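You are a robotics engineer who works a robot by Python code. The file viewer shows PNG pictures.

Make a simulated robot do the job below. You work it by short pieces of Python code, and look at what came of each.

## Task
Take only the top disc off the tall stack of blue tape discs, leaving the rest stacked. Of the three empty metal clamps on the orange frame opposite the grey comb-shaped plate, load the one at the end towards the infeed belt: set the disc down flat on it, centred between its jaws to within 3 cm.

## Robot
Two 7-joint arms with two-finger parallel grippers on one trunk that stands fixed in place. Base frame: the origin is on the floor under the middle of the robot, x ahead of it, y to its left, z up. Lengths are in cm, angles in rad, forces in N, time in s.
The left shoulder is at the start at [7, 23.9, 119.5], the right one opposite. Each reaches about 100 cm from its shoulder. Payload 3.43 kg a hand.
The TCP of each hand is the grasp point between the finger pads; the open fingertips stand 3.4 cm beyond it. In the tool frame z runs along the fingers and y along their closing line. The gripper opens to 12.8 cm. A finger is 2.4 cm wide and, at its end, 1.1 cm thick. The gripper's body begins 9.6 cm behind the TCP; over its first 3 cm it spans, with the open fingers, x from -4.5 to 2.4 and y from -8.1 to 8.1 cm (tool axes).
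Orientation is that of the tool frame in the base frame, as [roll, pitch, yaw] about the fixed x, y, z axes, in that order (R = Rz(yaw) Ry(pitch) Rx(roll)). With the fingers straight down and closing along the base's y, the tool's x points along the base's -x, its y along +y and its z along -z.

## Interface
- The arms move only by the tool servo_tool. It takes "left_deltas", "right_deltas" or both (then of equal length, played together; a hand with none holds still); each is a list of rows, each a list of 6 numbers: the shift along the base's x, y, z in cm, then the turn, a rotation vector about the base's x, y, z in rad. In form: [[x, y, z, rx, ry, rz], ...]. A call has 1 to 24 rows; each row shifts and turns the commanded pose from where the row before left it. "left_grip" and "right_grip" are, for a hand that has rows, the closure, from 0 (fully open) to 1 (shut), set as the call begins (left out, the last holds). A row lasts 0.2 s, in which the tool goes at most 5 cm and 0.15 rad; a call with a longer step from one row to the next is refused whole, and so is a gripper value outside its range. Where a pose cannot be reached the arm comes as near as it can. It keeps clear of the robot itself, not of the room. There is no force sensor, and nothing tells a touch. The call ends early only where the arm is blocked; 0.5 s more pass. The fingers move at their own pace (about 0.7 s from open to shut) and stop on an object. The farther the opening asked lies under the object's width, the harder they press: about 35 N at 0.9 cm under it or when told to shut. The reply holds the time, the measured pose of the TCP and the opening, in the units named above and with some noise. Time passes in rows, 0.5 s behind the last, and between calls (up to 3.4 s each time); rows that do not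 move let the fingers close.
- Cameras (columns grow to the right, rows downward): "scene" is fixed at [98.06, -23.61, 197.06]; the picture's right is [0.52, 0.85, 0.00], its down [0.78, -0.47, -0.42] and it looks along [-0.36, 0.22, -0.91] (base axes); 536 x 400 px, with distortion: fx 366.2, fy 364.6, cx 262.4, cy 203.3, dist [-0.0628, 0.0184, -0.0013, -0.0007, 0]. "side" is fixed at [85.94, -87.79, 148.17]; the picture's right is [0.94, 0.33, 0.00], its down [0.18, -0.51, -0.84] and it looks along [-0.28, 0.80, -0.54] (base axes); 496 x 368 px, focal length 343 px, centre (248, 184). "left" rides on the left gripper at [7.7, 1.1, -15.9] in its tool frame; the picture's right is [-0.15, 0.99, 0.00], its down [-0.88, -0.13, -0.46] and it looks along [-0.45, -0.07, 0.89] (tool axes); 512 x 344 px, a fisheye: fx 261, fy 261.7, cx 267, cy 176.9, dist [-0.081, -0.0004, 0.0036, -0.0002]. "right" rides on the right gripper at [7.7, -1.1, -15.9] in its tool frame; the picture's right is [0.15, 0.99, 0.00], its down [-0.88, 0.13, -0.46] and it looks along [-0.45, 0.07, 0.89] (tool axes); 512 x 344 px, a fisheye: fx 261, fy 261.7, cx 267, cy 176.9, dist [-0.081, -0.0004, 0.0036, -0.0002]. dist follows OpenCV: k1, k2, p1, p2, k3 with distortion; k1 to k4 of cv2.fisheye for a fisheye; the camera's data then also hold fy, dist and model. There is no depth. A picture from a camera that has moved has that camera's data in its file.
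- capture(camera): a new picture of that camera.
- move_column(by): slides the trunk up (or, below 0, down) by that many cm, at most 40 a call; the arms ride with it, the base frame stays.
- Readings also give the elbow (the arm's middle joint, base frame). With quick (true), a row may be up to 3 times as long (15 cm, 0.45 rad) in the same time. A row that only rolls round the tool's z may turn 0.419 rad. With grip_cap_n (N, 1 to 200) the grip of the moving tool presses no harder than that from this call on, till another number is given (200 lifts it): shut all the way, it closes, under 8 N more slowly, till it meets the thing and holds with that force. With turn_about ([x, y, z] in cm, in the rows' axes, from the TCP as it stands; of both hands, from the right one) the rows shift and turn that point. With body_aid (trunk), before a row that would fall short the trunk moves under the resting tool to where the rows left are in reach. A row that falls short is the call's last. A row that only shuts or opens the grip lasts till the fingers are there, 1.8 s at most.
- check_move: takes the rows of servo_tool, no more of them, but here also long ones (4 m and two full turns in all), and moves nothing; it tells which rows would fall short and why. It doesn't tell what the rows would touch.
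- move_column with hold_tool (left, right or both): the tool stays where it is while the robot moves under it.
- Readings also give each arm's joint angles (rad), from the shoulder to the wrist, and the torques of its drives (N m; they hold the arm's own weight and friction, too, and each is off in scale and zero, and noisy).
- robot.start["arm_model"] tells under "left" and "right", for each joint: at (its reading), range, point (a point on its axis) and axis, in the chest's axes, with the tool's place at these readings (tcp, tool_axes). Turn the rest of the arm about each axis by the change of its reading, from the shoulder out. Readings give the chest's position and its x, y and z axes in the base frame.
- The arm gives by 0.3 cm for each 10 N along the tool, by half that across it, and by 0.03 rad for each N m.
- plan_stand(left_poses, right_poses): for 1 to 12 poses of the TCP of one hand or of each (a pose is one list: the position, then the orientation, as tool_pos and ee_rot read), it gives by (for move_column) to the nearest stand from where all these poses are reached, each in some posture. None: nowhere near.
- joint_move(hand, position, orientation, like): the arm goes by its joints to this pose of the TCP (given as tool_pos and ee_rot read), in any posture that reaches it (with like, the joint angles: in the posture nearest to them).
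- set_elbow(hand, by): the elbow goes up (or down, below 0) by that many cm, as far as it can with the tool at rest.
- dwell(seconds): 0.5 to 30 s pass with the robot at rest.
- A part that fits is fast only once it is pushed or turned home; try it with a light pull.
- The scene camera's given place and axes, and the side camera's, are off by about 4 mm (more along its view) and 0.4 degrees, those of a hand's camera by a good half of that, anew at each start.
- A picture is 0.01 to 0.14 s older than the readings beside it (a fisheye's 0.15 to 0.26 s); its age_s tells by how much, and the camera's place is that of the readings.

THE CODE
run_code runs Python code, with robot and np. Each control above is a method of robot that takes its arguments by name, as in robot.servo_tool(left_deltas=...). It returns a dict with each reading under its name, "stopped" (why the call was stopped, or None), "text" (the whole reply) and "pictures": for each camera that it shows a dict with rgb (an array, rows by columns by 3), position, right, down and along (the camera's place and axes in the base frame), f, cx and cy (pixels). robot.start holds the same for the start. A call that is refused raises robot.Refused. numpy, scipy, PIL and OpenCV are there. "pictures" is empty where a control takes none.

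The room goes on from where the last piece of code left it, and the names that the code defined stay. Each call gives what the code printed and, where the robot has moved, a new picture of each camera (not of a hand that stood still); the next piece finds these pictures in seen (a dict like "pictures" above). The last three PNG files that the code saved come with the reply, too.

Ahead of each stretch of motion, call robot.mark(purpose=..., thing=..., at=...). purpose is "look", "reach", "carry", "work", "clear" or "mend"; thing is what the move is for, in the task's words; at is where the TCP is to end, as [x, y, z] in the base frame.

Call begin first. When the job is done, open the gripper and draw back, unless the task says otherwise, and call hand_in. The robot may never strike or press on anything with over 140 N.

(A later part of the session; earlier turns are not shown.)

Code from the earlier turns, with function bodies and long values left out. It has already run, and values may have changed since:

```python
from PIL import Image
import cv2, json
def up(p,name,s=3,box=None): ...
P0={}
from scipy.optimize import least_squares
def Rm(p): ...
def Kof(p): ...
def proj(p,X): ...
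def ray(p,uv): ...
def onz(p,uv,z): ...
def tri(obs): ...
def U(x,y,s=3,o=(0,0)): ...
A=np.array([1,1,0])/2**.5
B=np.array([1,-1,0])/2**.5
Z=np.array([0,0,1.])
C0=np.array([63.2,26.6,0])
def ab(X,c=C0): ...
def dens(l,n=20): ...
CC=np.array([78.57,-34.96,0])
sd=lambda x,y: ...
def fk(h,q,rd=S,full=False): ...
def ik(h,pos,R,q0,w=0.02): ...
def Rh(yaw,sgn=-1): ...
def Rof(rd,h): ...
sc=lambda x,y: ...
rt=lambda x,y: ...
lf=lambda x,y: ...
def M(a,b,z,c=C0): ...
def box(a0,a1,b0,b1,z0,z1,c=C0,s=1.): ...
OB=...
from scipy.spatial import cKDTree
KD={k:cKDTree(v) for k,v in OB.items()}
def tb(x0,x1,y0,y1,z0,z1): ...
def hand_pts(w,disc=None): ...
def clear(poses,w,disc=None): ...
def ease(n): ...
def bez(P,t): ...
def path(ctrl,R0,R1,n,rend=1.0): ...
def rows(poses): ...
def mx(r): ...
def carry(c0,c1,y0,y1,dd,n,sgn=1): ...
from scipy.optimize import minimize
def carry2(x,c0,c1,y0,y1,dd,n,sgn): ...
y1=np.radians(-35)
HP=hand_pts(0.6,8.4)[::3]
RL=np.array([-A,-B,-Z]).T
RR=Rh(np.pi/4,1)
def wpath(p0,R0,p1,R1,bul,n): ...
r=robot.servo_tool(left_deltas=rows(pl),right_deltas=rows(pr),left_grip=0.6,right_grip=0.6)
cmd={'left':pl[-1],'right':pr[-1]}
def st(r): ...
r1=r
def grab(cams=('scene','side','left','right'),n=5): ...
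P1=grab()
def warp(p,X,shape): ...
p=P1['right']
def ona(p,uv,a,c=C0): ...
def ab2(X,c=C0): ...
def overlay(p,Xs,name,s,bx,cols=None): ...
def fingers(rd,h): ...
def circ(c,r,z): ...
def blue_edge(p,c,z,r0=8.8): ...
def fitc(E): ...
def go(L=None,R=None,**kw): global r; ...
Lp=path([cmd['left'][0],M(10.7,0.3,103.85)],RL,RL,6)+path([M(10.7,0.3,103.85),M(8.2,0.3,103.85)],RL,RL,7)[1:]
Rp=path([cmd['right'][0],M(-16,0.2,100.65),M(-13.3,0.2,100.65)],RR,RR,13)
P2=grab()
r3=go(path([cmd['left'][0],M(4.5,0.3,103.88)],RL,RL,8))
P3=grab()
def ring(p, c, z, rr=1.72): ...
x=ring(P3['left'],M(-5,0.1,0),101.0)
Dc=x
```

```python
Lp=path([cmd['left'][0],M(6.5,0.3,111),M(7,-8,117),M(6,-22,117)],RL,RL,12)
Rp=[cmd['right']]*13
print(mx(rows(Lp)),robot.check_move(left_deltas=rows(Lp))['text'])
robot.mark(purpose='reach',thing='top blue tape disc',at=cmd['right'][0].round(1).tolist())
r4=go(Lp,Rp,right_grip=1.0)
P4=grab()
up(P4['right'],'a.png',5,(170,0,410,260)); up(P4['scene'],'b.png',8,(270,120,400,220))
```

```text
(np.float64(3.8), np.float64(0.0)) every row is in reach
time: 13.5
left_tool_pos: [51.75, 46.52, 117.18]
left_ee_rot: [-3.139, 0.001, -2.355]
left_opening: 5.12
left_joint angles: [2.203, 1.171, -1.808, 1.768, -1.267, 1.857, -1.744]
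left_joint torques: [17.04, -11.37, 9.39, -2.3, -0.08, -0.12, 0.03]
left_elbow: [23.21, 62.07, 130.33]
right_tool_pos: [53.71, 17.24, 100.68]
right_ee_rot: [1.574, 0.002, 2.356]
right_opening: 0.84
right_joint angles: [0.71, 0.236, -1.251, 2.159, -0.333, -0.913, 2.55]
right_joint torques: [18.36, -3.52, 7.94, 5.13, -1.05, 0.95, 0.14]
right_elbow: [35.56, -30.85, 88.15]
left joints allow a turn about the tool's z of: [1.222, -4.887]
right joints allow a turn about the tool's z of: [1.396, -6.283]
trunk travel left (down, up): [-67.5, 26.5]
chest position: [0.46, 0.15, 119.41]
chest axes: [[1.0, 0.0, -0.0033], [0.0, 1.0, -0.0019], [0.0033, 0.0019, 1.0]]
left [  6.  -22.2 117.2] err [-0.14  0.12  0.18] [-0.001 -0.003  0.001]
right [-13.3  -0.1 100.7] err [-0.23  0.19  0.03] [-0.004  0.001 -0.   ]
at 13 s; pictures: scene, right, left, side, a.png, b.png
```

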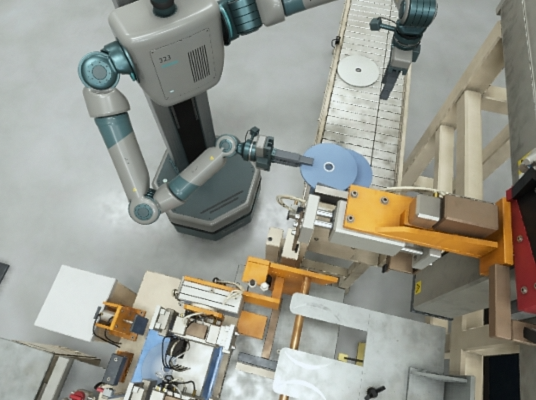

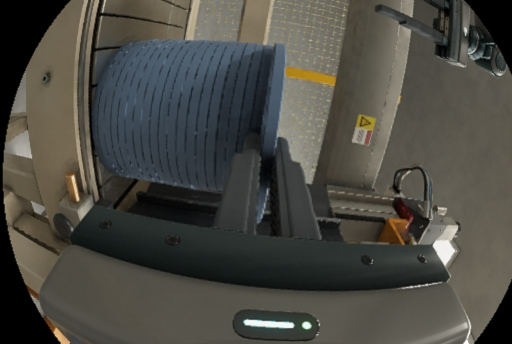

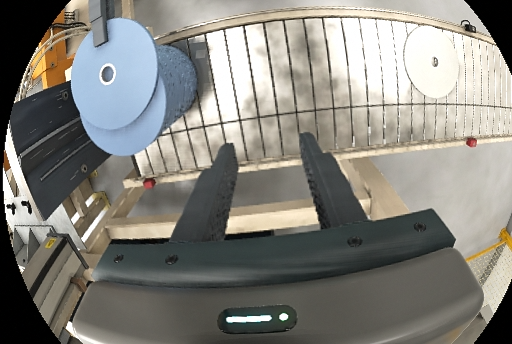

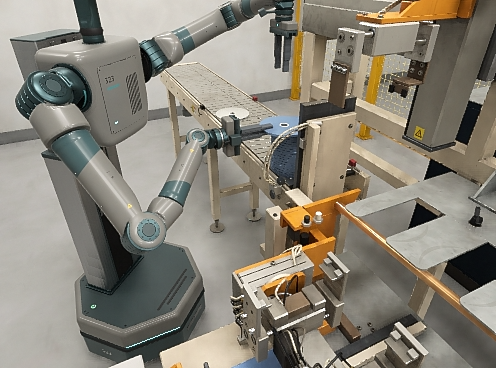

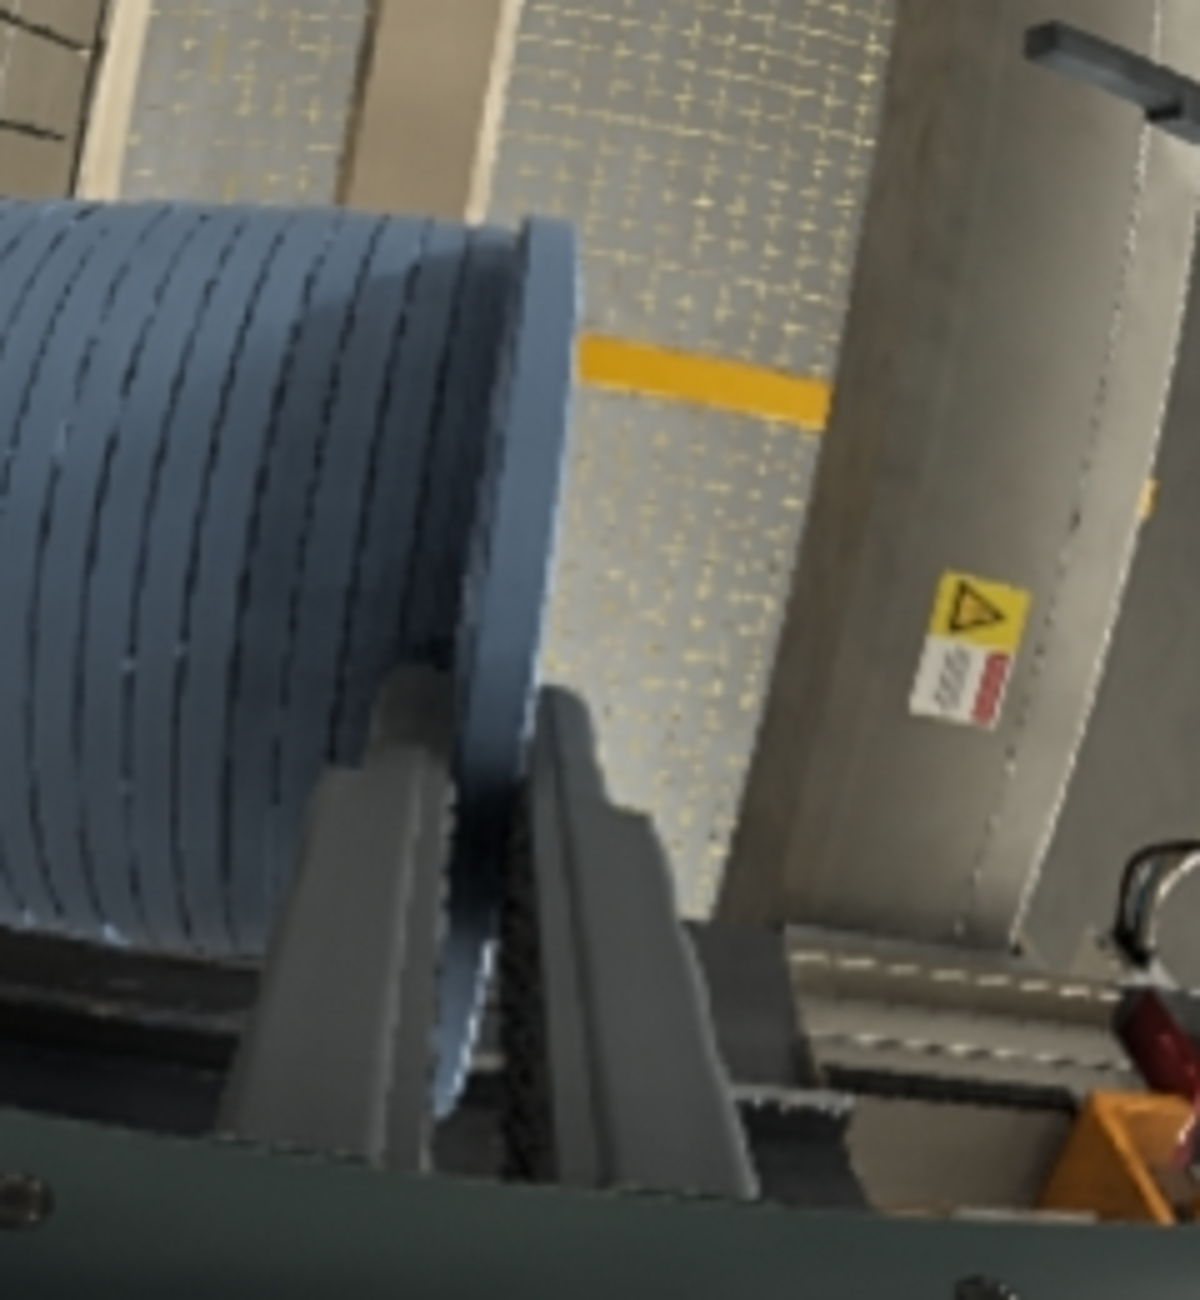

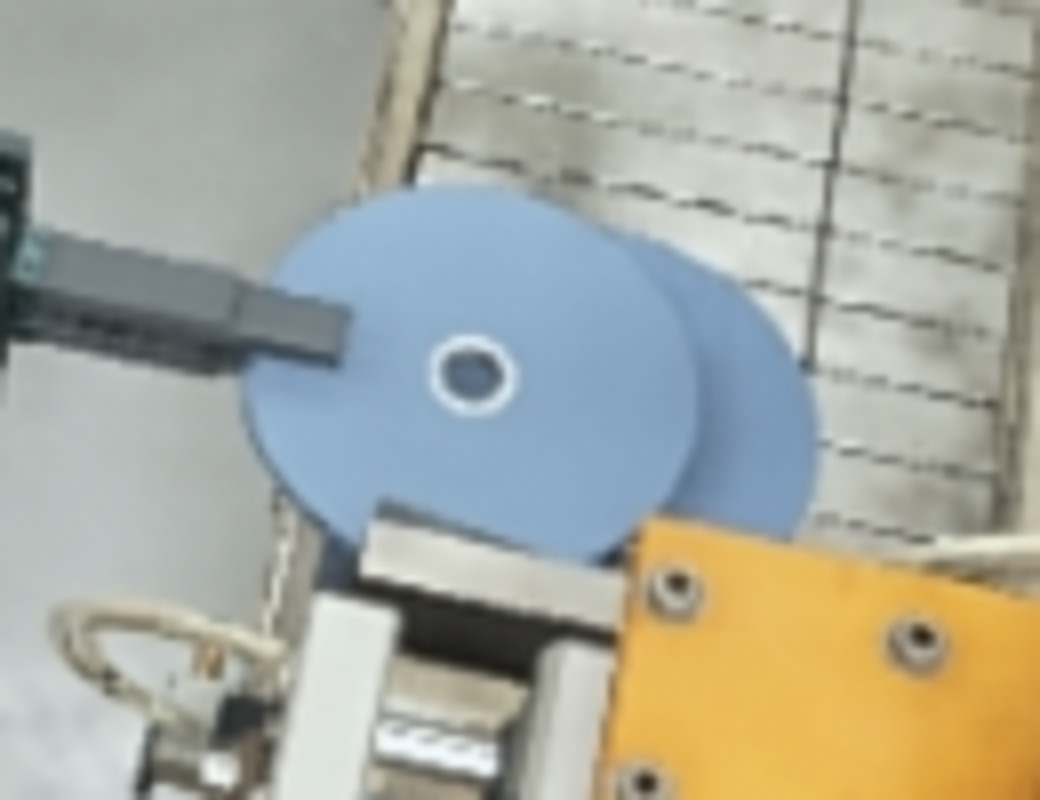

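```python
dd=8.4
cS=cmd['right'][0]+dd*A; cE=CC+93.8*Z+np.array([-0.25,0.1,0])
LH=hand_pts(5.1)@RL.T+cmd['left'][0]; KD['left']=cKDTree(LH)
KA=cKDTree(np.r_[OB['dark'],OB['hose'],OB['over'],LH])
def carry3(x,n):
    t=ease(n)
    cs=bez([cS,cS+x[12]*Z,M(x[0],x[1],x[2]),M(x[3],x[4],x[5]),M(x[6],x[7],x[8]),cE+12*Z,cE],t)
    yw=bez([[np.pi/4],[np.pi/4],[x[9]],[x[10]],[x[11]],[y1],[y1]],t)[:,0]
    return [(c-dd*Rh(y,1)[:,2],Rh(y,1)) for c,y in zip(cs,yw)]
x0=np.array([-9,-2,121,-21,6,120,-27,34,116,0.35,0.0,-0.5,13]); sh=np.array([7,-24,119.5])
def cost(x):
    cp=carry3(x,20)
    W=np.array([p-23.6*R[:,2] for p,R in cp]); d=np.linalg.norm(W-sh,axis=1)
    cl=np.array([KA.query(HP@R.T+p,distance_upper_bound=8)[0].min() for p,R in cp[4:]])
    return (np.maximum(0,38-d)**2).sum()+10*(np.maximum(0,5.8-cl)**2).sum()+10*(np.maximum(0,27-W[:,0])**2).sum()+0.03*((x-x0)[:9]**2).sum()+10*((x-x0)[9:12]**2).sum()+0.1*(x[12]-13)**2
s=minimize(cost,x0,method='Powell',options=dict(maxfev=1500,xtol=.02,ftol=.005)); xc=s.x
cp=carry3(xc,240)
# resample by path length so that the pace is even
L=np.r_[0,np.cumsum([np.linalg.norm(np.r_[v[:3],np.array(v[3:])*20]) for v in rows(cp)])]
u=np.linspace(0,1,25); v=np.minimum(1,np.minimum(u[:-1]+1/48,1-u[:-1]-1/48)/0.22); sN=np.r_[0,np.cumsum(v)]/v.sum()*L[-1]
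PP=np.array([p for p,R in cp]); YY=np.array([np.arctan2(R[1,2],R[0,2]) for p,R in cp])
cp=[(np.array([np.interp(s_,L,PP[:,k]) for k in range(3)]),Rh(np.interp(s_,L,YY),1)) for s_ in sN]
W=np.array([p-23.6*R[:,2] for p,R in cp]); d=np.linalg.norm(W-sh,axis=1)
print(xc.round(1),s.fun,d.min(),W[:,0].min(),mx(rows(cp)),clear(cp[3:],0.9,dd))
for p,R in cp: print(ab(p+dd*R[:,2]),round(np.arctan2(R[1,2],R[0,2]),2),(p-23.6*R[:,2]).round(1))
print(robot.check_move(right_deltas=rows(cp))['text'])
print(robot.check_move(right_deltas=rows(cp[::2]+[(cp[-1][0]-4.5*Z,cp[-1][1]),(cp[-1][0]-4.5*Z-9*cp[-1][1][:,2],cp[-1][1])]))['text'])
```

```text
[ -4.8 -10.6 135.7 -11.9   0.7 120.5 -29.7  32.8 116.5   0.5   0.   -0.6  14.4] 25.861954100965548 37.46125674812151 26.727533364412906 (np.float64(4.84), np.float64(0.182)) {'dark': (np.float64(3.8), 0), 'hose': (np.float64(9.0), 1), 'over': (np.float64(5.0), 10), 'bracket': (np.float64(4.2), 21), 'plate': (np.float64(3.5), 21), 'jaws': (np.float64(3.1), 21), 'belt': (np.float64(15.3), 0), 'stack': (np.float64(2.8), 0), 'left': (np.float64(9.9), 4)}
[ -4.9   0.2 100.6] 0.79 [ 37.2   0.4 100.6]
[ -4.9   0.2 101.1] 0.79 [ 37.2   0.4 101.1]
[ -4.9   0.1 102.5] 0.78 [ 37.2   0.5 102.5]
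[ -4.9  -0.1 104.8] 0.78 [ 36.9   0.8 104.8]
[ -5.   -0.5 107.9] 0.76 [ 36.1   1.4 107.9]
[ -5.2  -1.2 111.9] 0.72 [ 34.6   2.7 111.9]
[ -5.8  -1.8 116.3] 0.65 [ 32.3   4.5 116.3]
[ -7.2  -1.3 120.2] 0.51 [ 29.3   6.7 120.2]
[ -9.8   1.5 122. ] 0.33 [ 27.1   8.1 122. ]
[-12.6   5.6 121.9] 0.17 [ 26.7   8.2 121.9]
[-15.2  10.  120.9] 0.04 [ 27.6   7.5 120.9]
[-17.6  14.4 119.6] -0.07 [ 29.1   6.3 119.6]
[-19.8  18.9 118.1] -0.17 [ 31.    4.7 118.1]
[-21.8  23.3 116.4] -0.26 [ 33.3   2.8 116.4]
[-23.8  27.6 114.7] -0.33 [ 35.7   0.7 114.7]
[-25.6  32.  112.8] -0.4 [ 38.2  -1.7 112.8]
[-27.3  36.3 110.8] -0.46 [ 40.9  -4.2 110.8]
[-28.8  40.5 108.7] -0.51 [ 43.5  -6.8 108.7]
[-30.2  44.6 106.2] -0.55 [ 46.1  -9.5 106.2]
[-31.4  48.5 103.4] -0.58 [ 48.6 -12.3 103.4]
[-32.2  51.4 100.5] -0.6 [ 50.4 -14.4 100.5]
[-32.6  53.2  97.8] -0.61 [ 51.5 -15.7  97.8]
[-32.7  53.9  95.6] -0.61 [ 52.  -16.3  95.6]
[-32.8  54.1  94.3] -0.61 [ 52.1 -16.5  94.3]
[-32.8  54.2  93.8] -0.61 [ 52.1 -16.5  93.8]
every row is in reach
every row is in reach
at 13 s; pictures: scene, side
```

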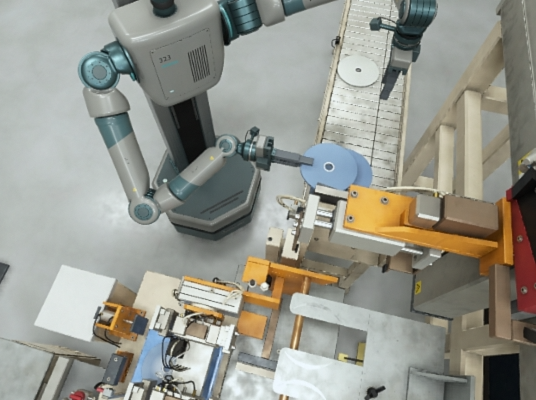

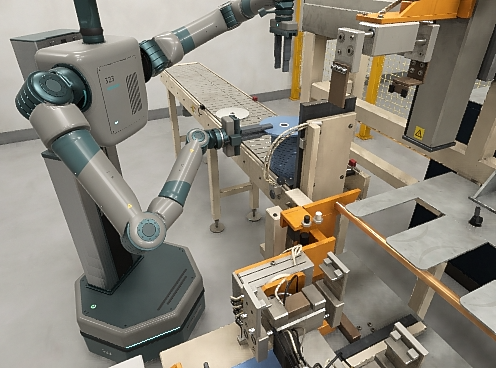

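```python
robot.mark(purpose='carry',thing='top blue tape disc',at=(CC+89.5*Z-dd*Rh(y1,1)[:,2]).round(1).tolist())
r5=go(None,path([cmd['right'][0],cmd['right'][0]+4.5*Z],RR,RR,5))
P5=grab(('right','left','scene'))
up(P5['right'],'a.png',5,(170,0,410,260))
```

```text
time: 14.8
left_tool_pos: [51.75, 46.53, 117.17]
left_ee_rot: [-3.141, 0.001, -2.355]
left_opening: 5.12
left_joint angles: [2.229, 1.168, -1.843, 1.766, -1.26, 1.848, -1.749]
left_joint torques: [16.7, -11.85, 9.16, -2.25, -0.05, -0.21, 0.04]
left_elbow: [23.0, 61.98, 130.8]
right_tool_pos: [53.79, 17.16, 105.22]
right_ee_rot: [1.571, 0.0, 2.354]
right_opening: 0.84
right_joint angles: [0.784, 0.209, -1.218, 2.215, -0.239, -1.011, 2.513]
right_joint torques: [18.65, -4.66, 8.33, 4.11, -1.32, 1.13, 0.14]
right_elbow: [37.89, -29.76, 90.18]
right joints allow a turn about the tool's z of: [1.222, -6.283]
trunk travel left (down, up): [-67.5, 26.5]
chest position: [0.39, 0.27, 119.39]
chest axes: [[1.0, 0.0, -0.0035], [0.0, 1.0, -0.0019], [0.0035, 0.0019, 1.0]]
left [  6.  -22.2 117.2] err [-0.14  0.13  0.17] [ 0.    -0.001  0.001]
right [-13.3   0.  105.2] err [-0.15  0.11  0.07] [-0.     0.    -0.002]
at 15 s; pictures: scene, right, side, a.png
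```

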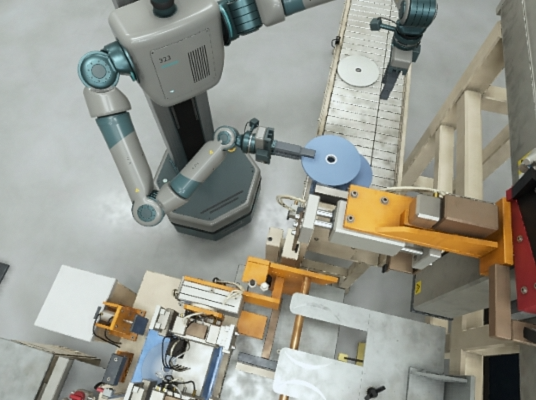

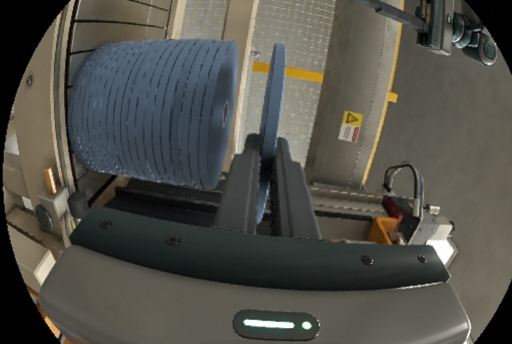

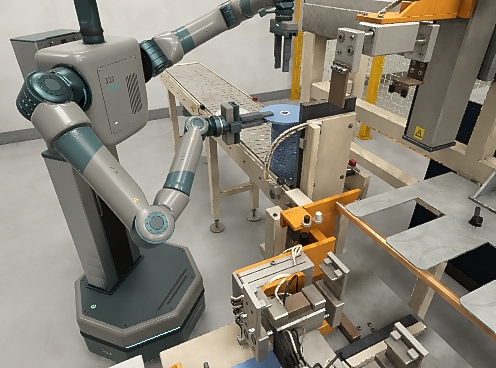

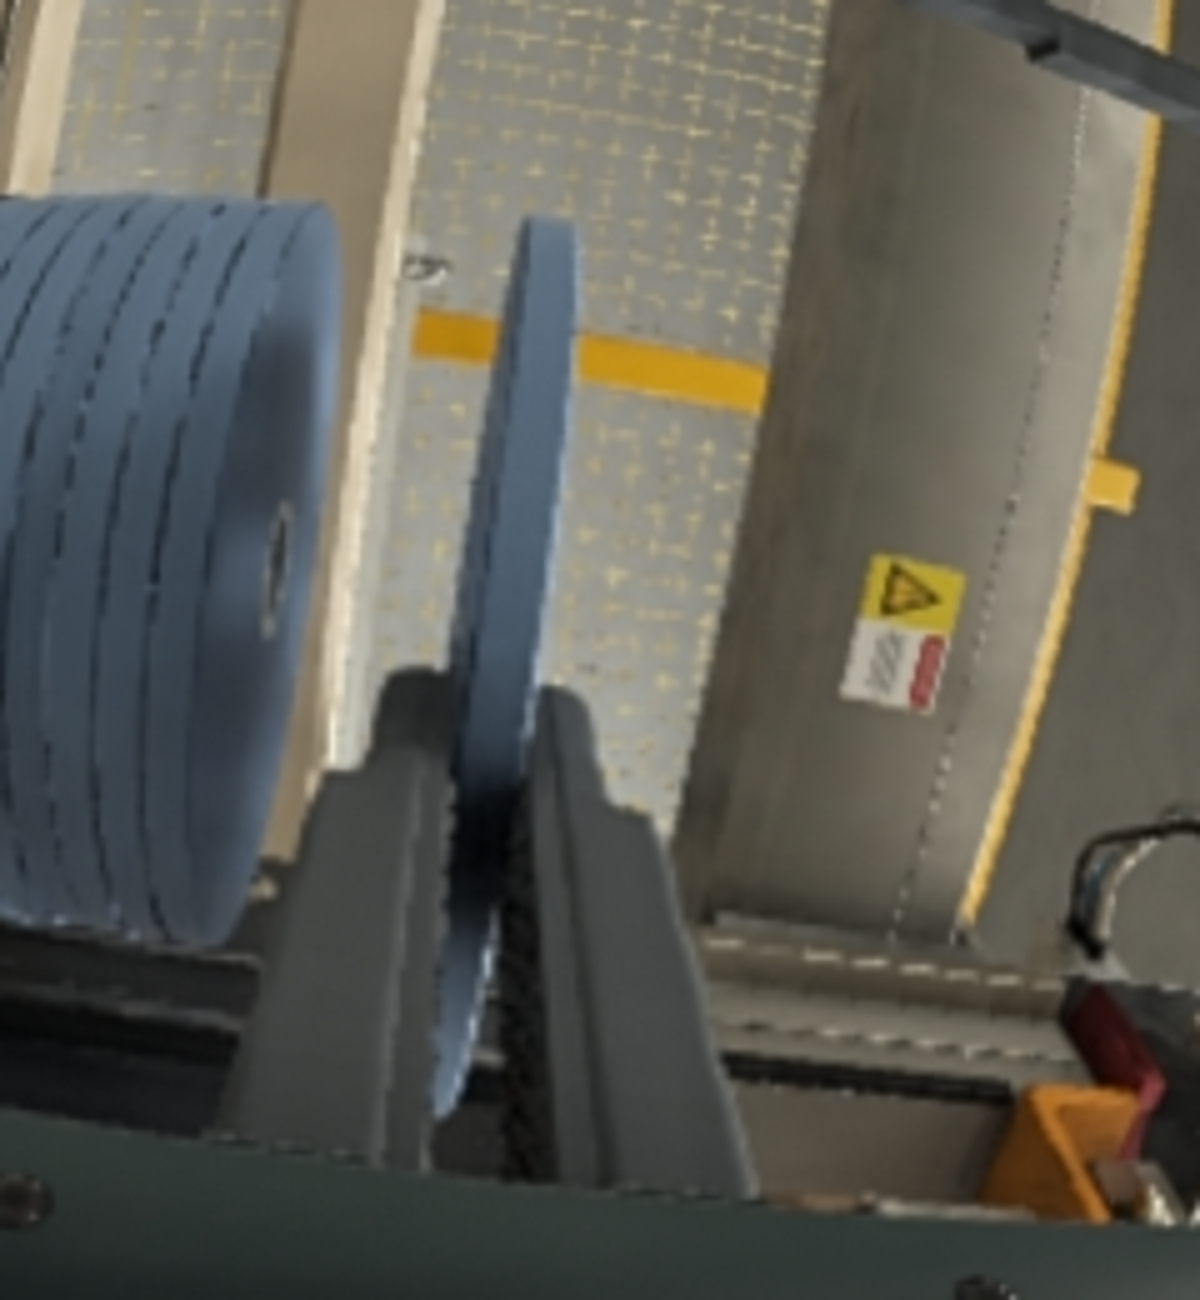

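```python
full=carry3(xc,400)
PP=np.array([p for p,R in full]); YY=np.array([np.arctan2(R[1,2],R[0,2]) for p,R in full])
i0=np.argmax(PP[:,2]>cmd['right'][0][2]); PP=PP[i0:].copy(); YY=YY[i0:].copy()
w=np.exp(-np.arange(len(PP))/30.); PP+=np.outer(w,cmd['right'][0]-PP[0]); YY+=w*(np.pi/4-YY[0])
hi=PP[:,2]>114; PP[hi,2]=114+8*np.tanh((PP[hi,2]-114)/8)
L=np.r_[0,np.cumsum(np.maximum(np.linalg.norm(np.diff(PP,axis=0),axis=1),np.abs(np.diff(YY))*33))]
u=(np.arange(24)+.5)/24; v=np.minimum(1,np.minimum(u/0.13,(1-u)/0.2)); sN=np.r_[0,np.cumsum(v)]/v.sum()*L[-1]
cp=[(np.array([np.interp(s_,L,PP[:,k]) for k in range(3)]),Rh(np.interp(s_,L,YY),1)) for s_ in sN]
cl=clear(cp,0.9,dd); ck=robot.check_move(right_deltas=rows(cp))['text']; m=mx(rows(cp))
print(m,cl,ck); print(clear(cp[5:],0.9,dd))
ok=m[0]<=5 and m[1]<=0.15 and 'every row' in ck and cl['dark'][0]>3.5 and cl['over'][0]>4.5 and cl['hose'][0]>5
if ok:
    r6=go(None,cp)
    P6=grab(('right','side','scene'))
    up(P6['side'],'a.png',7,(215,215,400,368)); up(P6['scene'],'b.png',8,(125,255,275,385)); up(P6['right'],'c.png',4,(100,0,410,260))
```

```text
(np.float64(4.23), np.float64(0.128)) {'dark': (np.float64(3.5), 0), 'hose': (np.float64(8.7), 1), 'over': (np.float64(4.9), 12), 'bracket': (np.float64(4.2), 24), 'plate': (np.float64(3.5), 24), 'jaws': (np.float64(3.1), 24), 'belt': (np.float64(15.6), 0), 'stack': (np.float64(3.1), 0), 'left': (np.float64(10.6), 5)} every row is in reach
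{'dark': (np.float64(5.0), 6), 'hose': (np.float64(9.5), 11), 'over': (np.float64(4.9), 7), 'bracket': (np.float64(4.2), 19), 'plate': (np.float64(3.5), 19), 'jaws': (np.float64(3.1), 19), 'belt': (np.float64(20.3), 19), 'stack': (np.float64(16.6), 0), 'left': (np.float64(10.6), 0)}
at 15 s; pictures: scene, side
```

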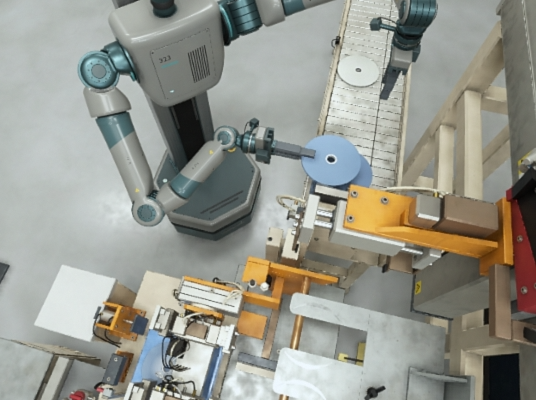

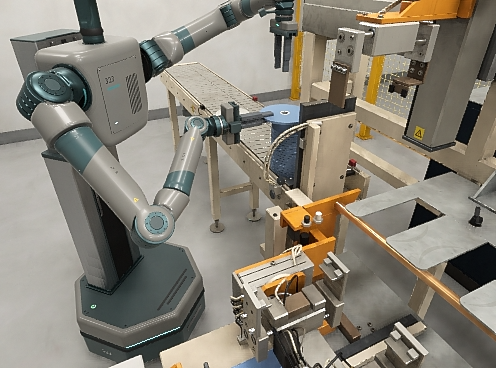

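```python
r6=go(None,cp)
P6=grab(('right','side','scene'))
up(P6['side'],'a.png',7,(215,215,400,368)); up(P6['scene'],'b.png',8,(125,255,275,385)); up(P6['right'],'c.png',4,(100,0,410,260))
```

```text
time: 20.1
left_tool_pos: [51.75, 46.52, 117.16]
left_ee_rot: [-3.141, 0.001, -2.355]
left_opening: 5.12
left_joint angles: [2.227, 1.169, -1.845, 1.768, -1.26, 1.847, -1.751]
left_joint torques: [16.84, -12.67, 9.48, -2.51, -0.06, -0.17, 0.04]
left_elbow: [23.0, 61.98, 130.8]
right_tool_pos: [71.25, -30.0, 93.88]
right_ee_rot: [1.573, 0.001, 0.959]
right_opening: 0.84
right_joint angles: [0.386, 0.269, -0.513, 1.845, -0.958, -1.276, 2.665]
right_joint torques: [18.38, 1.57, 4.58, 6.33, -1.55, 0.87, 0.14]
right_elbow: [25.29, -33.57, 82.06]
right joints allow a turn about the tool's z of: [0.524, -6.283]
trunk travel left (down, up): [-67.5, 26.5]
chest position: [0.4, 0.29, 119.34]
chest axes: [[1.0, 0.0, -0.0035], [0.0, 1.0, -0.0012], [0.0035, 0.0012, 1.0]]
left [  6.  -22.2 117.2] err [-0.14  0.12  0.16] [ 0.    -0.001  0.001]
right [-34.3  45.7  93.9] err [-0.19  0.04  0.08] [ 0.     0.002 -0.001]
at 20 s; pictures: scene, right, side, a.png, b.png, c.png
```

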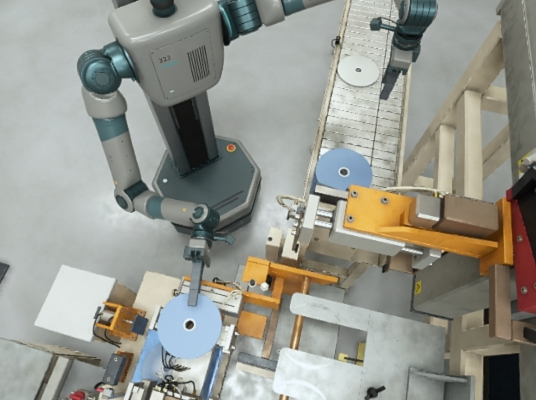

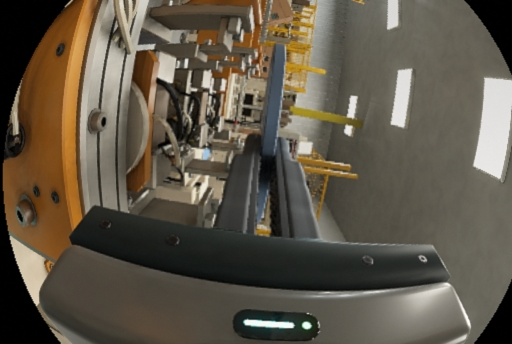

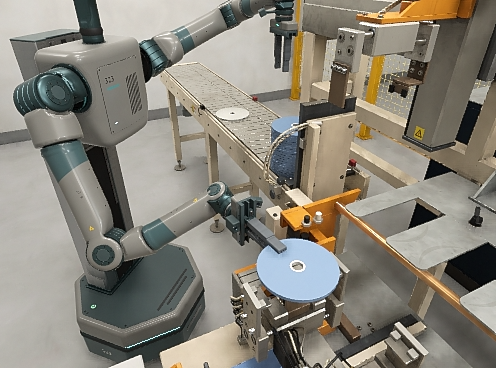

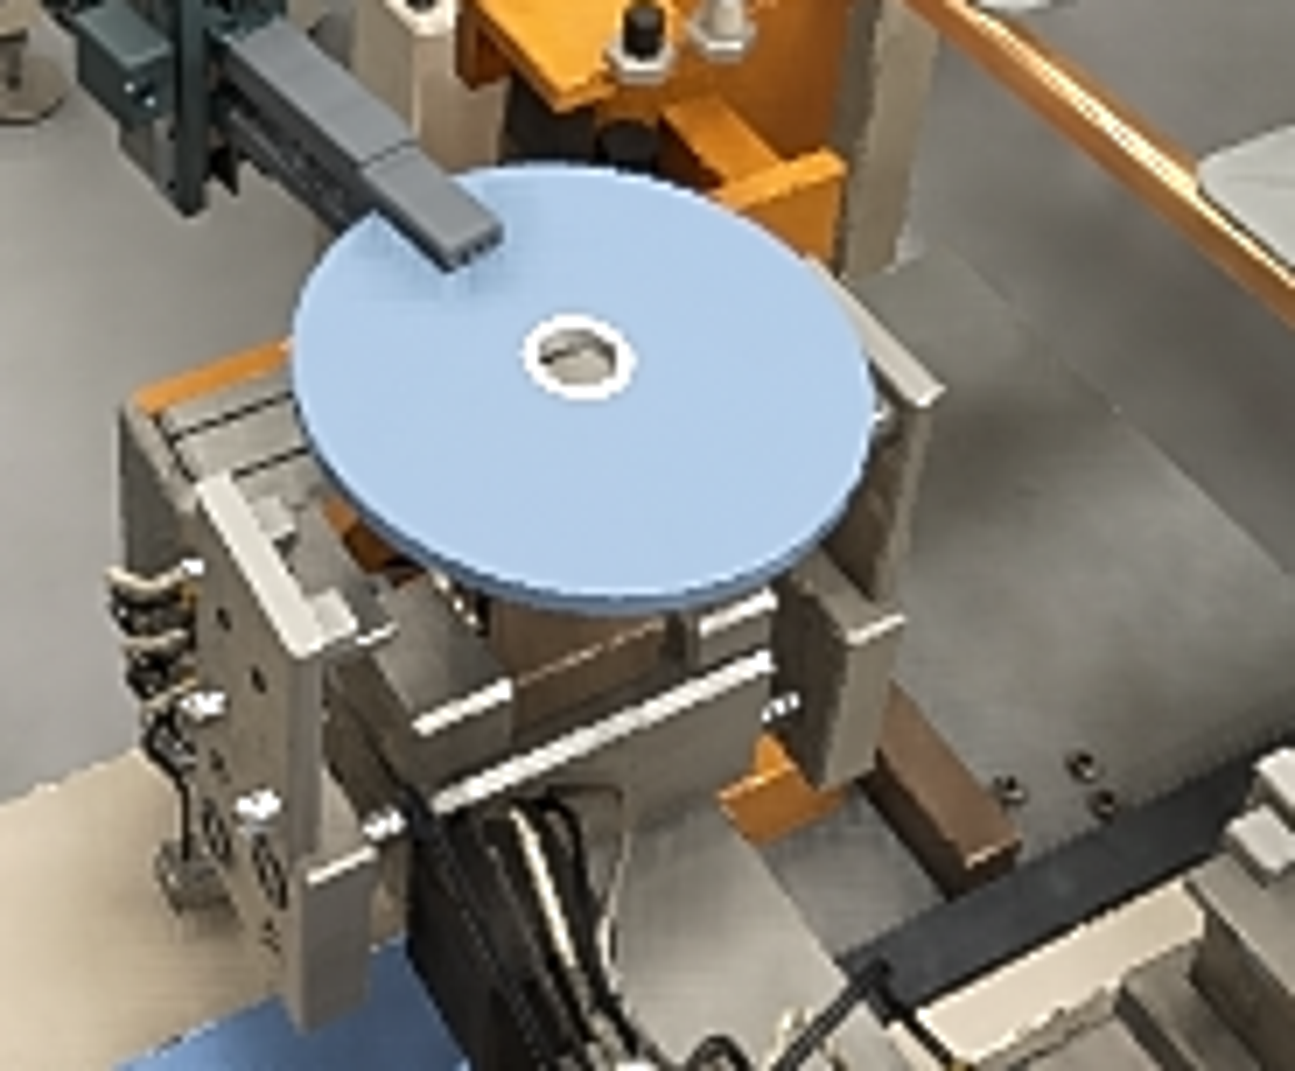

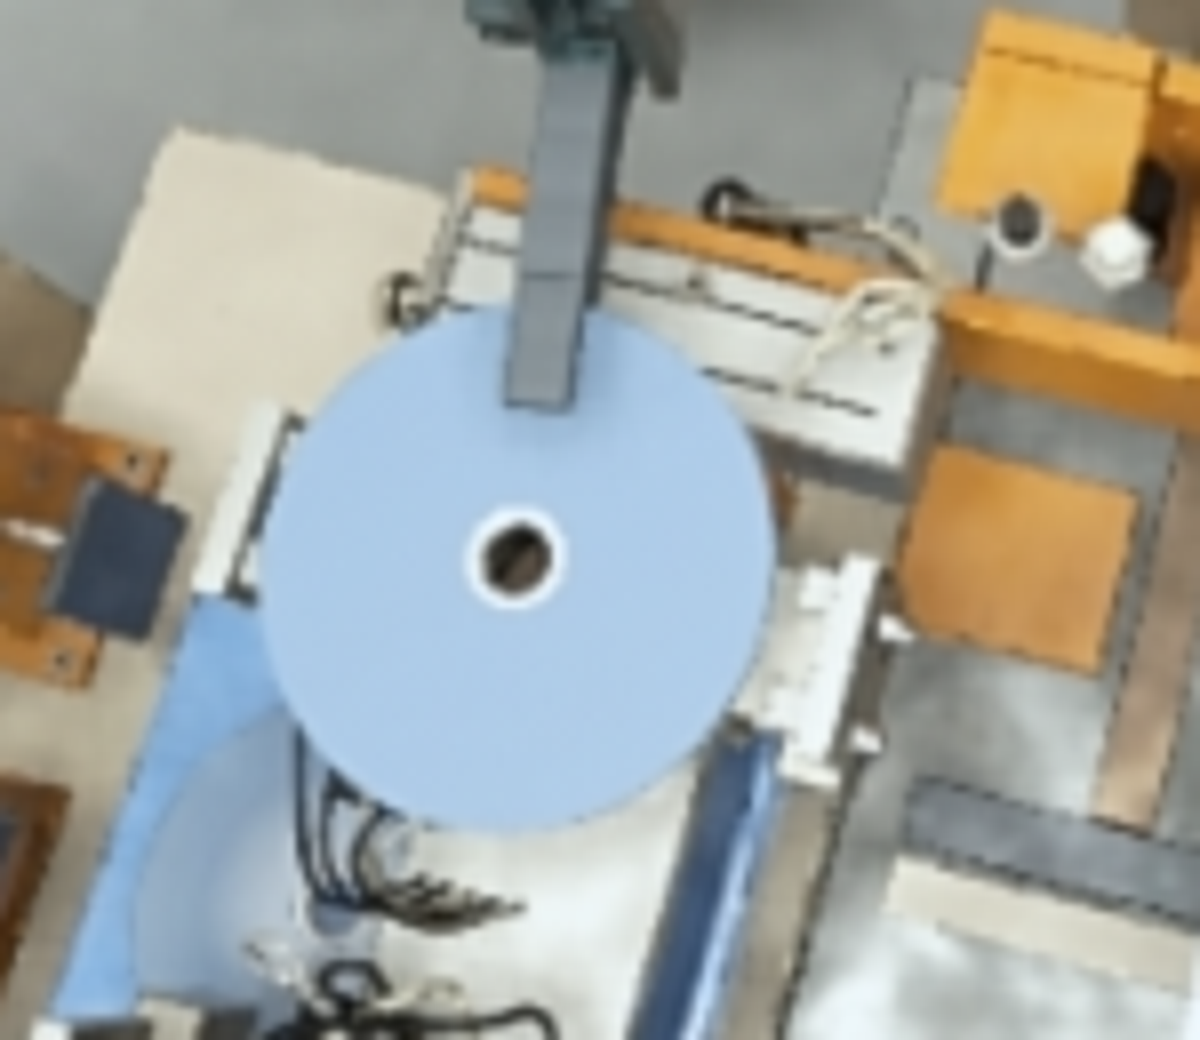

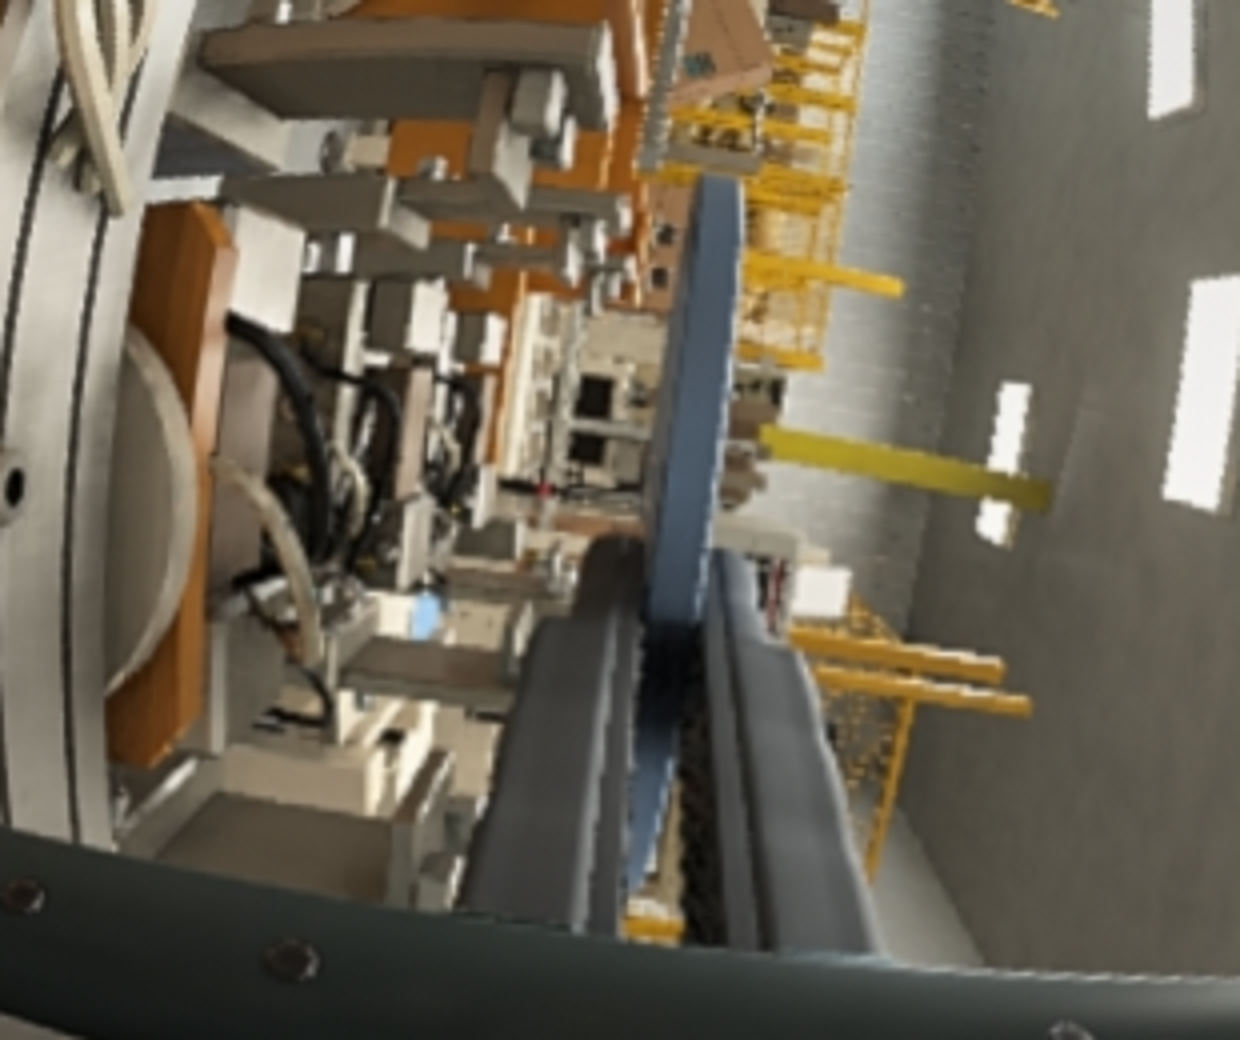

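```python
kin=np.array(r6['right_tool_pos'])+dd*Rof(r6,'right')[:,2]+0.45*Z
print('kinematic top centre',kin.round(2),ab2(kin,CC))
o=[]
for c in ('scene','side'):
    x=ring(P6[c],kin,kin[2]); print(c,x,ab2([x[0],x[1],0],CC)); o.append((P6[c],proj(P6[c],[x[0],x[1],kin[2]])[0]))
Xd,e=tri(o); print('tri',Xd,ab2(Xd,CC),e)
# top-down rectified views of the empty clamp
def rect(p,z,half=(14,6),s=45):
    a=np.arange(-half[0],half[0],1/s); b=np.arange(-half[1],half[1],1/s)
    X=CC+a[None,:,None]*A+b[:,None,None]*B+z*Z
    im=warp(p,X,X.shape[:2]).copy()
    for k in range(-half[0],half[0]+1):
        xx=int((k+half[0])*s); cv2.line(im,(xx,0),(xx,12),(255,0,0),1); cv2.putText(im,str(k),(xx-8,26),0,0.4,(255,0,0),1)
    for k in range(-half[1],half[1]+1):
        yy=int((k+half[1])*s); cv2.line(im,(0,yy),(12,yy),(255,0,0),1); cv2.putText(im,str(k),(14,yy+4),0,0.4,(255,0,0),1)
    return im,(lambda X:np.c_[((X-CC)@A+half[0])*s,((X-CC)@B+half[1])*s])
ims=[]
for c in ('scene','side'):
    im,f=rect(P0[c],89.9); cv2.polylines(im,[f(circ(CC,8.75,0)).astype(np.int32)],True,(0,255,0),1); ims.append(im)
Image.fromarray(np.vstack(ims)).save('a.png')
def rc(a0,a1,b0,b1,z): return np.array([M(a,b,z,CC) for a,b in((a0,b0),(a1,b0),(a1,b1),(a0,b1),(a0,b0))])
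mod=[rc(10.4,11.5,-3.35,3.35,90.9),rc(-11.5,-10.4,-3.35,3.35,90.9),rc(7.65,10.4,-2.5,2.5,89),rc(-10.4,-7.65,-2.5,2.5,89)]
overlay(P6['right'],mod+[circ(kin,8.75,kin[2]),circ(kin,8.75,kin[2]-.9)],'b.png',14,(100,0,195,60))
overlay(P6['right'],mod+[circ(kin,8.75,kin[2]),circ(kin,8.75,kin[2]-.9)],'b.png',14,(200,0,295,65))
overlay(P6['right'],mod,'c.png',14,(165,170,260,240))
```

```text
kinematic top centre [ 78.13 -34.82  94.31] [-0.22 -0.41 94.31]
scene [ 78.262 -34.803   1.74 ] [-0.11 -0.33  0.  ]
side [ 78.291 -34.883   1.743] [-0.14 -0.25  0.  ]
tri [ 78.26 -34.8   94.21] [-0.11 -0.33 94.21] [[0.1, 0.0], [-0.1, 0.0]]
at 20 s; pictures: a.png, b.png, c.png
```

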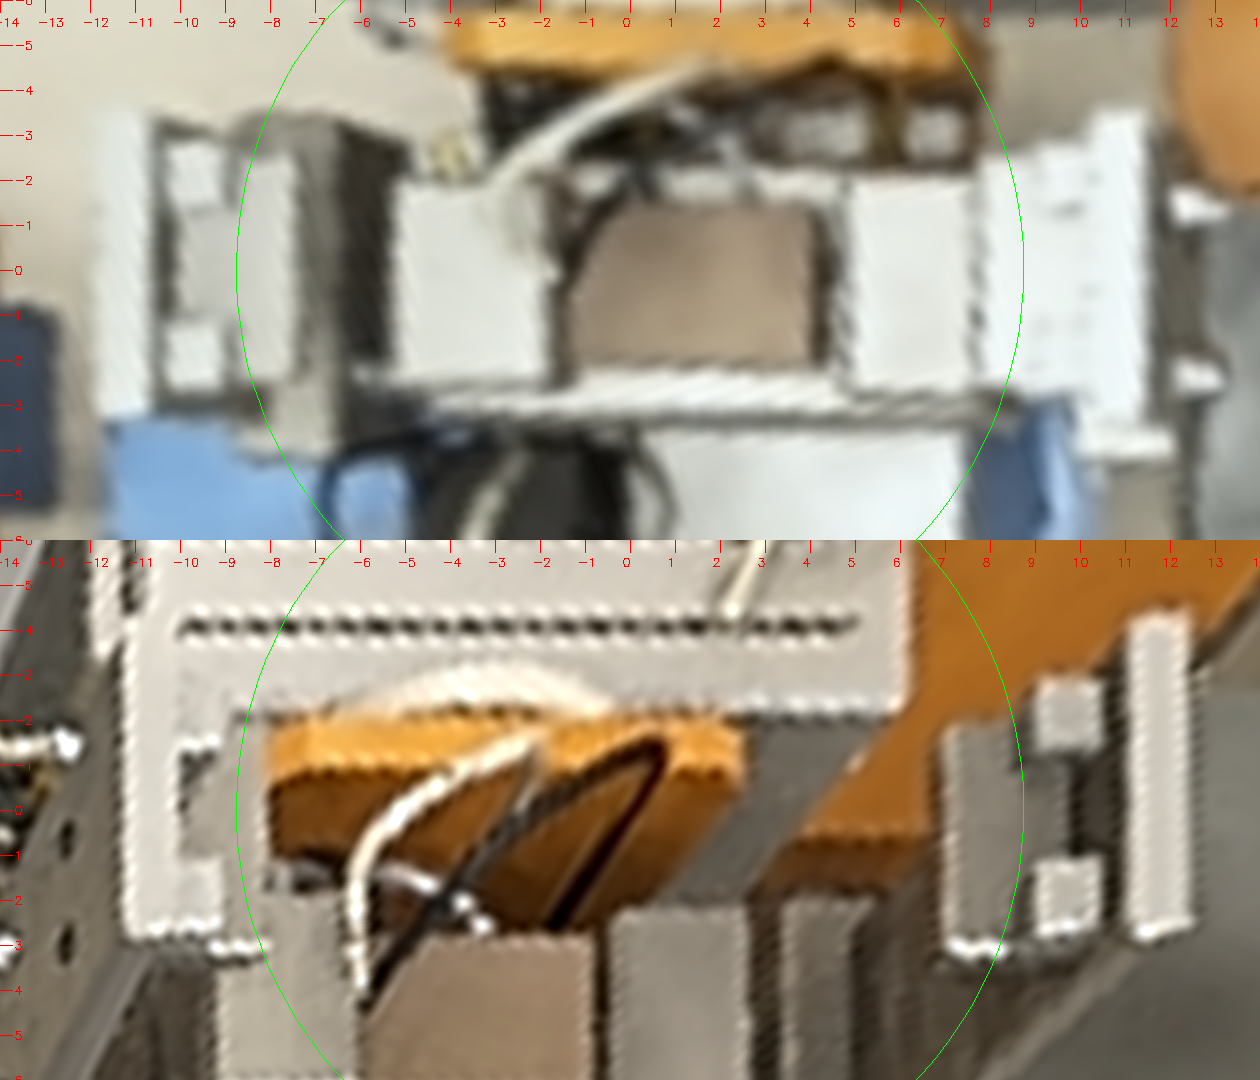

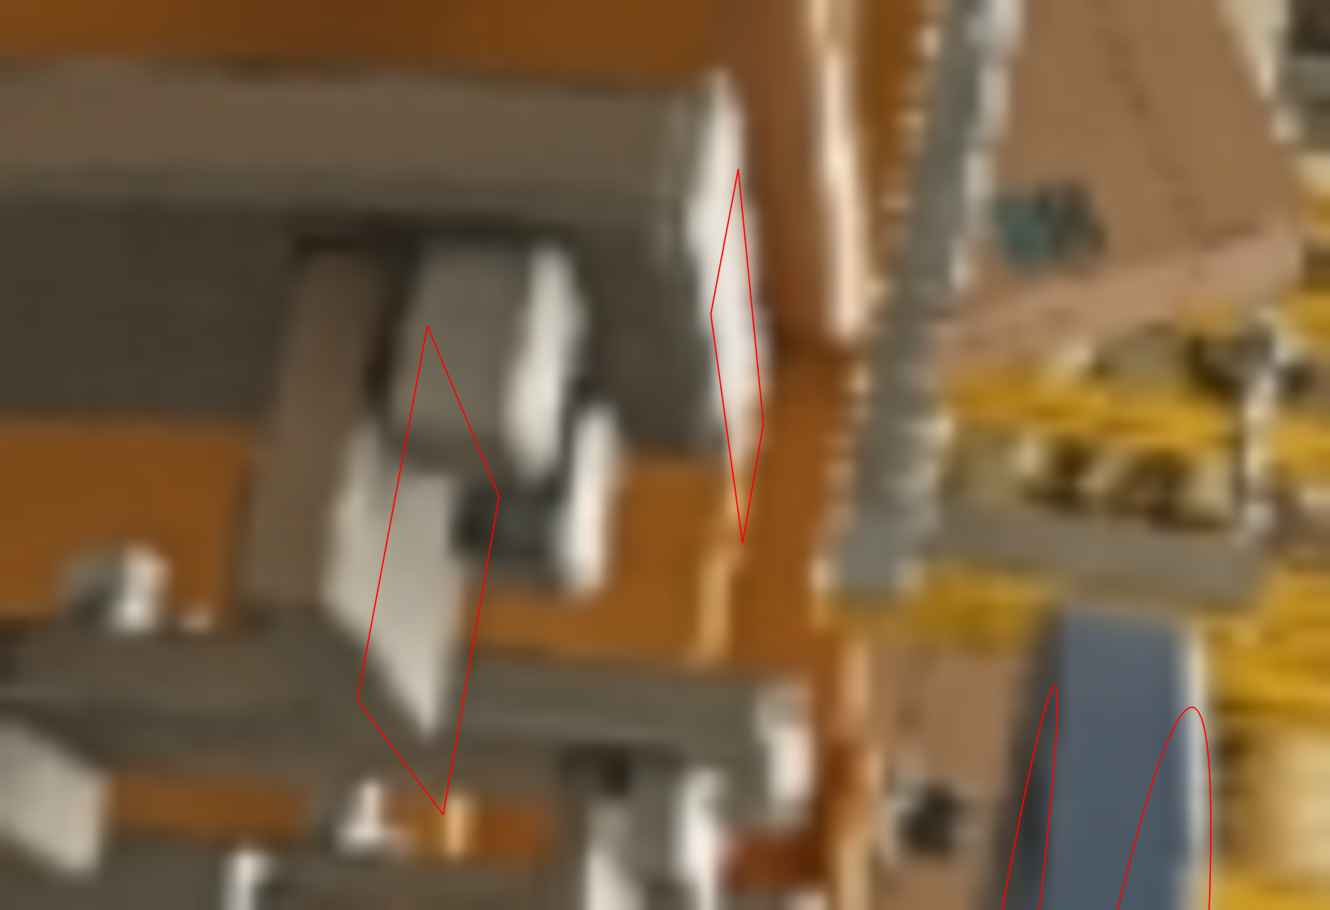

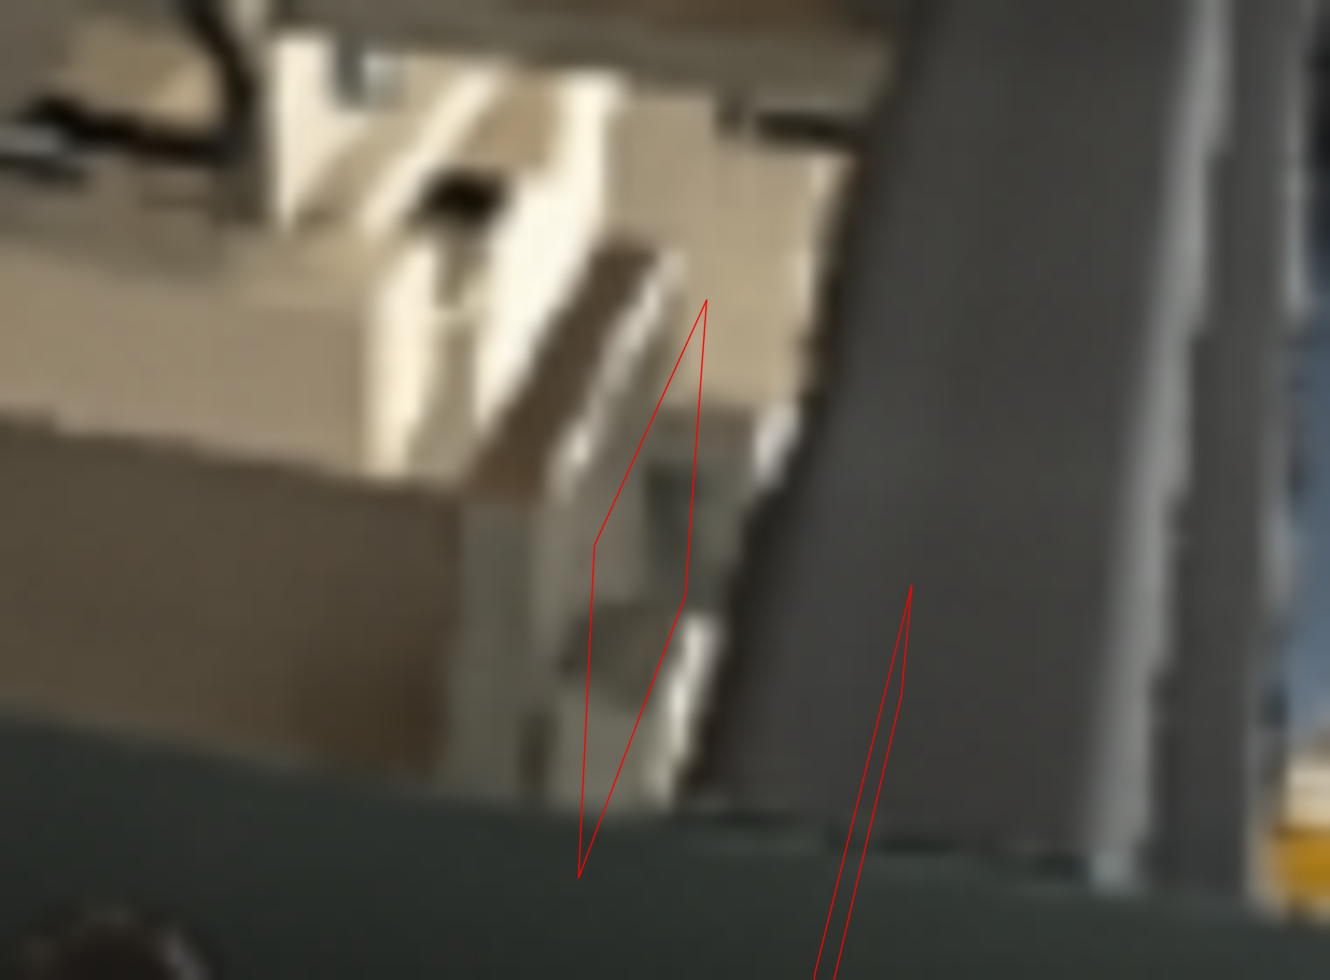

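```python
for P_,c,z in ((P3,Dc,101.0),(P6,kin,kin[2])):
    uv=proj(P_['right'],circ(c,8.75,z)); print(uv[np.argmin(uv[:,1])],uv[np.argmax(uv[:,1])])
for P_,rr in ((P3,r3),(P5,r5),(P6,r6)):
    p=P_['right']; R=Rof(rr,'right'); print((p['position']-rr['right_tool_pos'])@R,Rm(p)@R)
p=P6['right']
def onb(p,uv,b,c=CC):
    d=ray(p,uv)[0]; t=(b-(p['position']-c)@B)/(d@B); return p['position']+d*t
for nm,uv,b in (('ledgeR near inner',U(325,600,14,(200,0)),-2.6),('ledgeR far inner',U(432,742,14,(200,0)),2.5),('jaw near inner',U(692,220,14,(200,0)),-3.4),('jaw far inner',U(735,465,14,(200,0)),3.3),('block near inner top',U(515,440,14,(200,0)),-2.8),('ledgeL far',U(675,252,14,(165,170)),2.5),('ledgeL near',U(555,500,14,(165,170)),-2.6)):
    print(nm,ab2(onb(p,uv,b),CC))
# rim tangent of the held disc
for uv in (U(1060,612,14,(200,0)),U(1195,622,14,(200,0))):
    d=ray(p,uv)[0]; n=np.array([-d[1],d[0],0]); n/=np.linalg.norm(n); t=((kin-p['position'])[:2]@d[:2])/(d[:2]@d[:2]); print('dist of ray to centre',(p['position']-kin)@n,'z',(p['position']+t*d)[2])
```

```text
[286.381  47.926] [261.001 227.204]
[284.747  49.998] [259.523 227.943]
[  7.592  -1.26  -15.742] [[ 0.145  0.989 -0.   ]
 [-0.882  0.129 -0.454]
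 [-0.449  0.066  0.891]]
[  7.531  -1.183 -15.757] [[ 0.145  0.989 -0.001]
 [-0.881  0.129 -0.455]
 [-0.45   0.067  0.89 ]]
[  8.01   -1.067 -15.866] [[ 0.145  0.989 -0.001]
 [-0.88   0.128 -0.457]
 [-0.452  0.067  0.889]]
ledgeR near inner [ 8.31 -2.6  88.69]
ledgeR far inner [ 8.24  2.5  88.82]
jaw near inner [11.06 -3.4  90.68]
jaw far inner [11.08  3.3  90.74]
block near inner top [ 9.51 -2.8  89.76]
ledgeL far [-7.27  2.5  88.7 ]
ledgeL near [-7.3  -2.6  88.71]
dist of ray to centre 9.259405732166616 z 93.36560755993618
dist of ray to centre 9.334884318241318 z 94.22386213695422
at 20 s; pictures: none, as the robot has not moved
```

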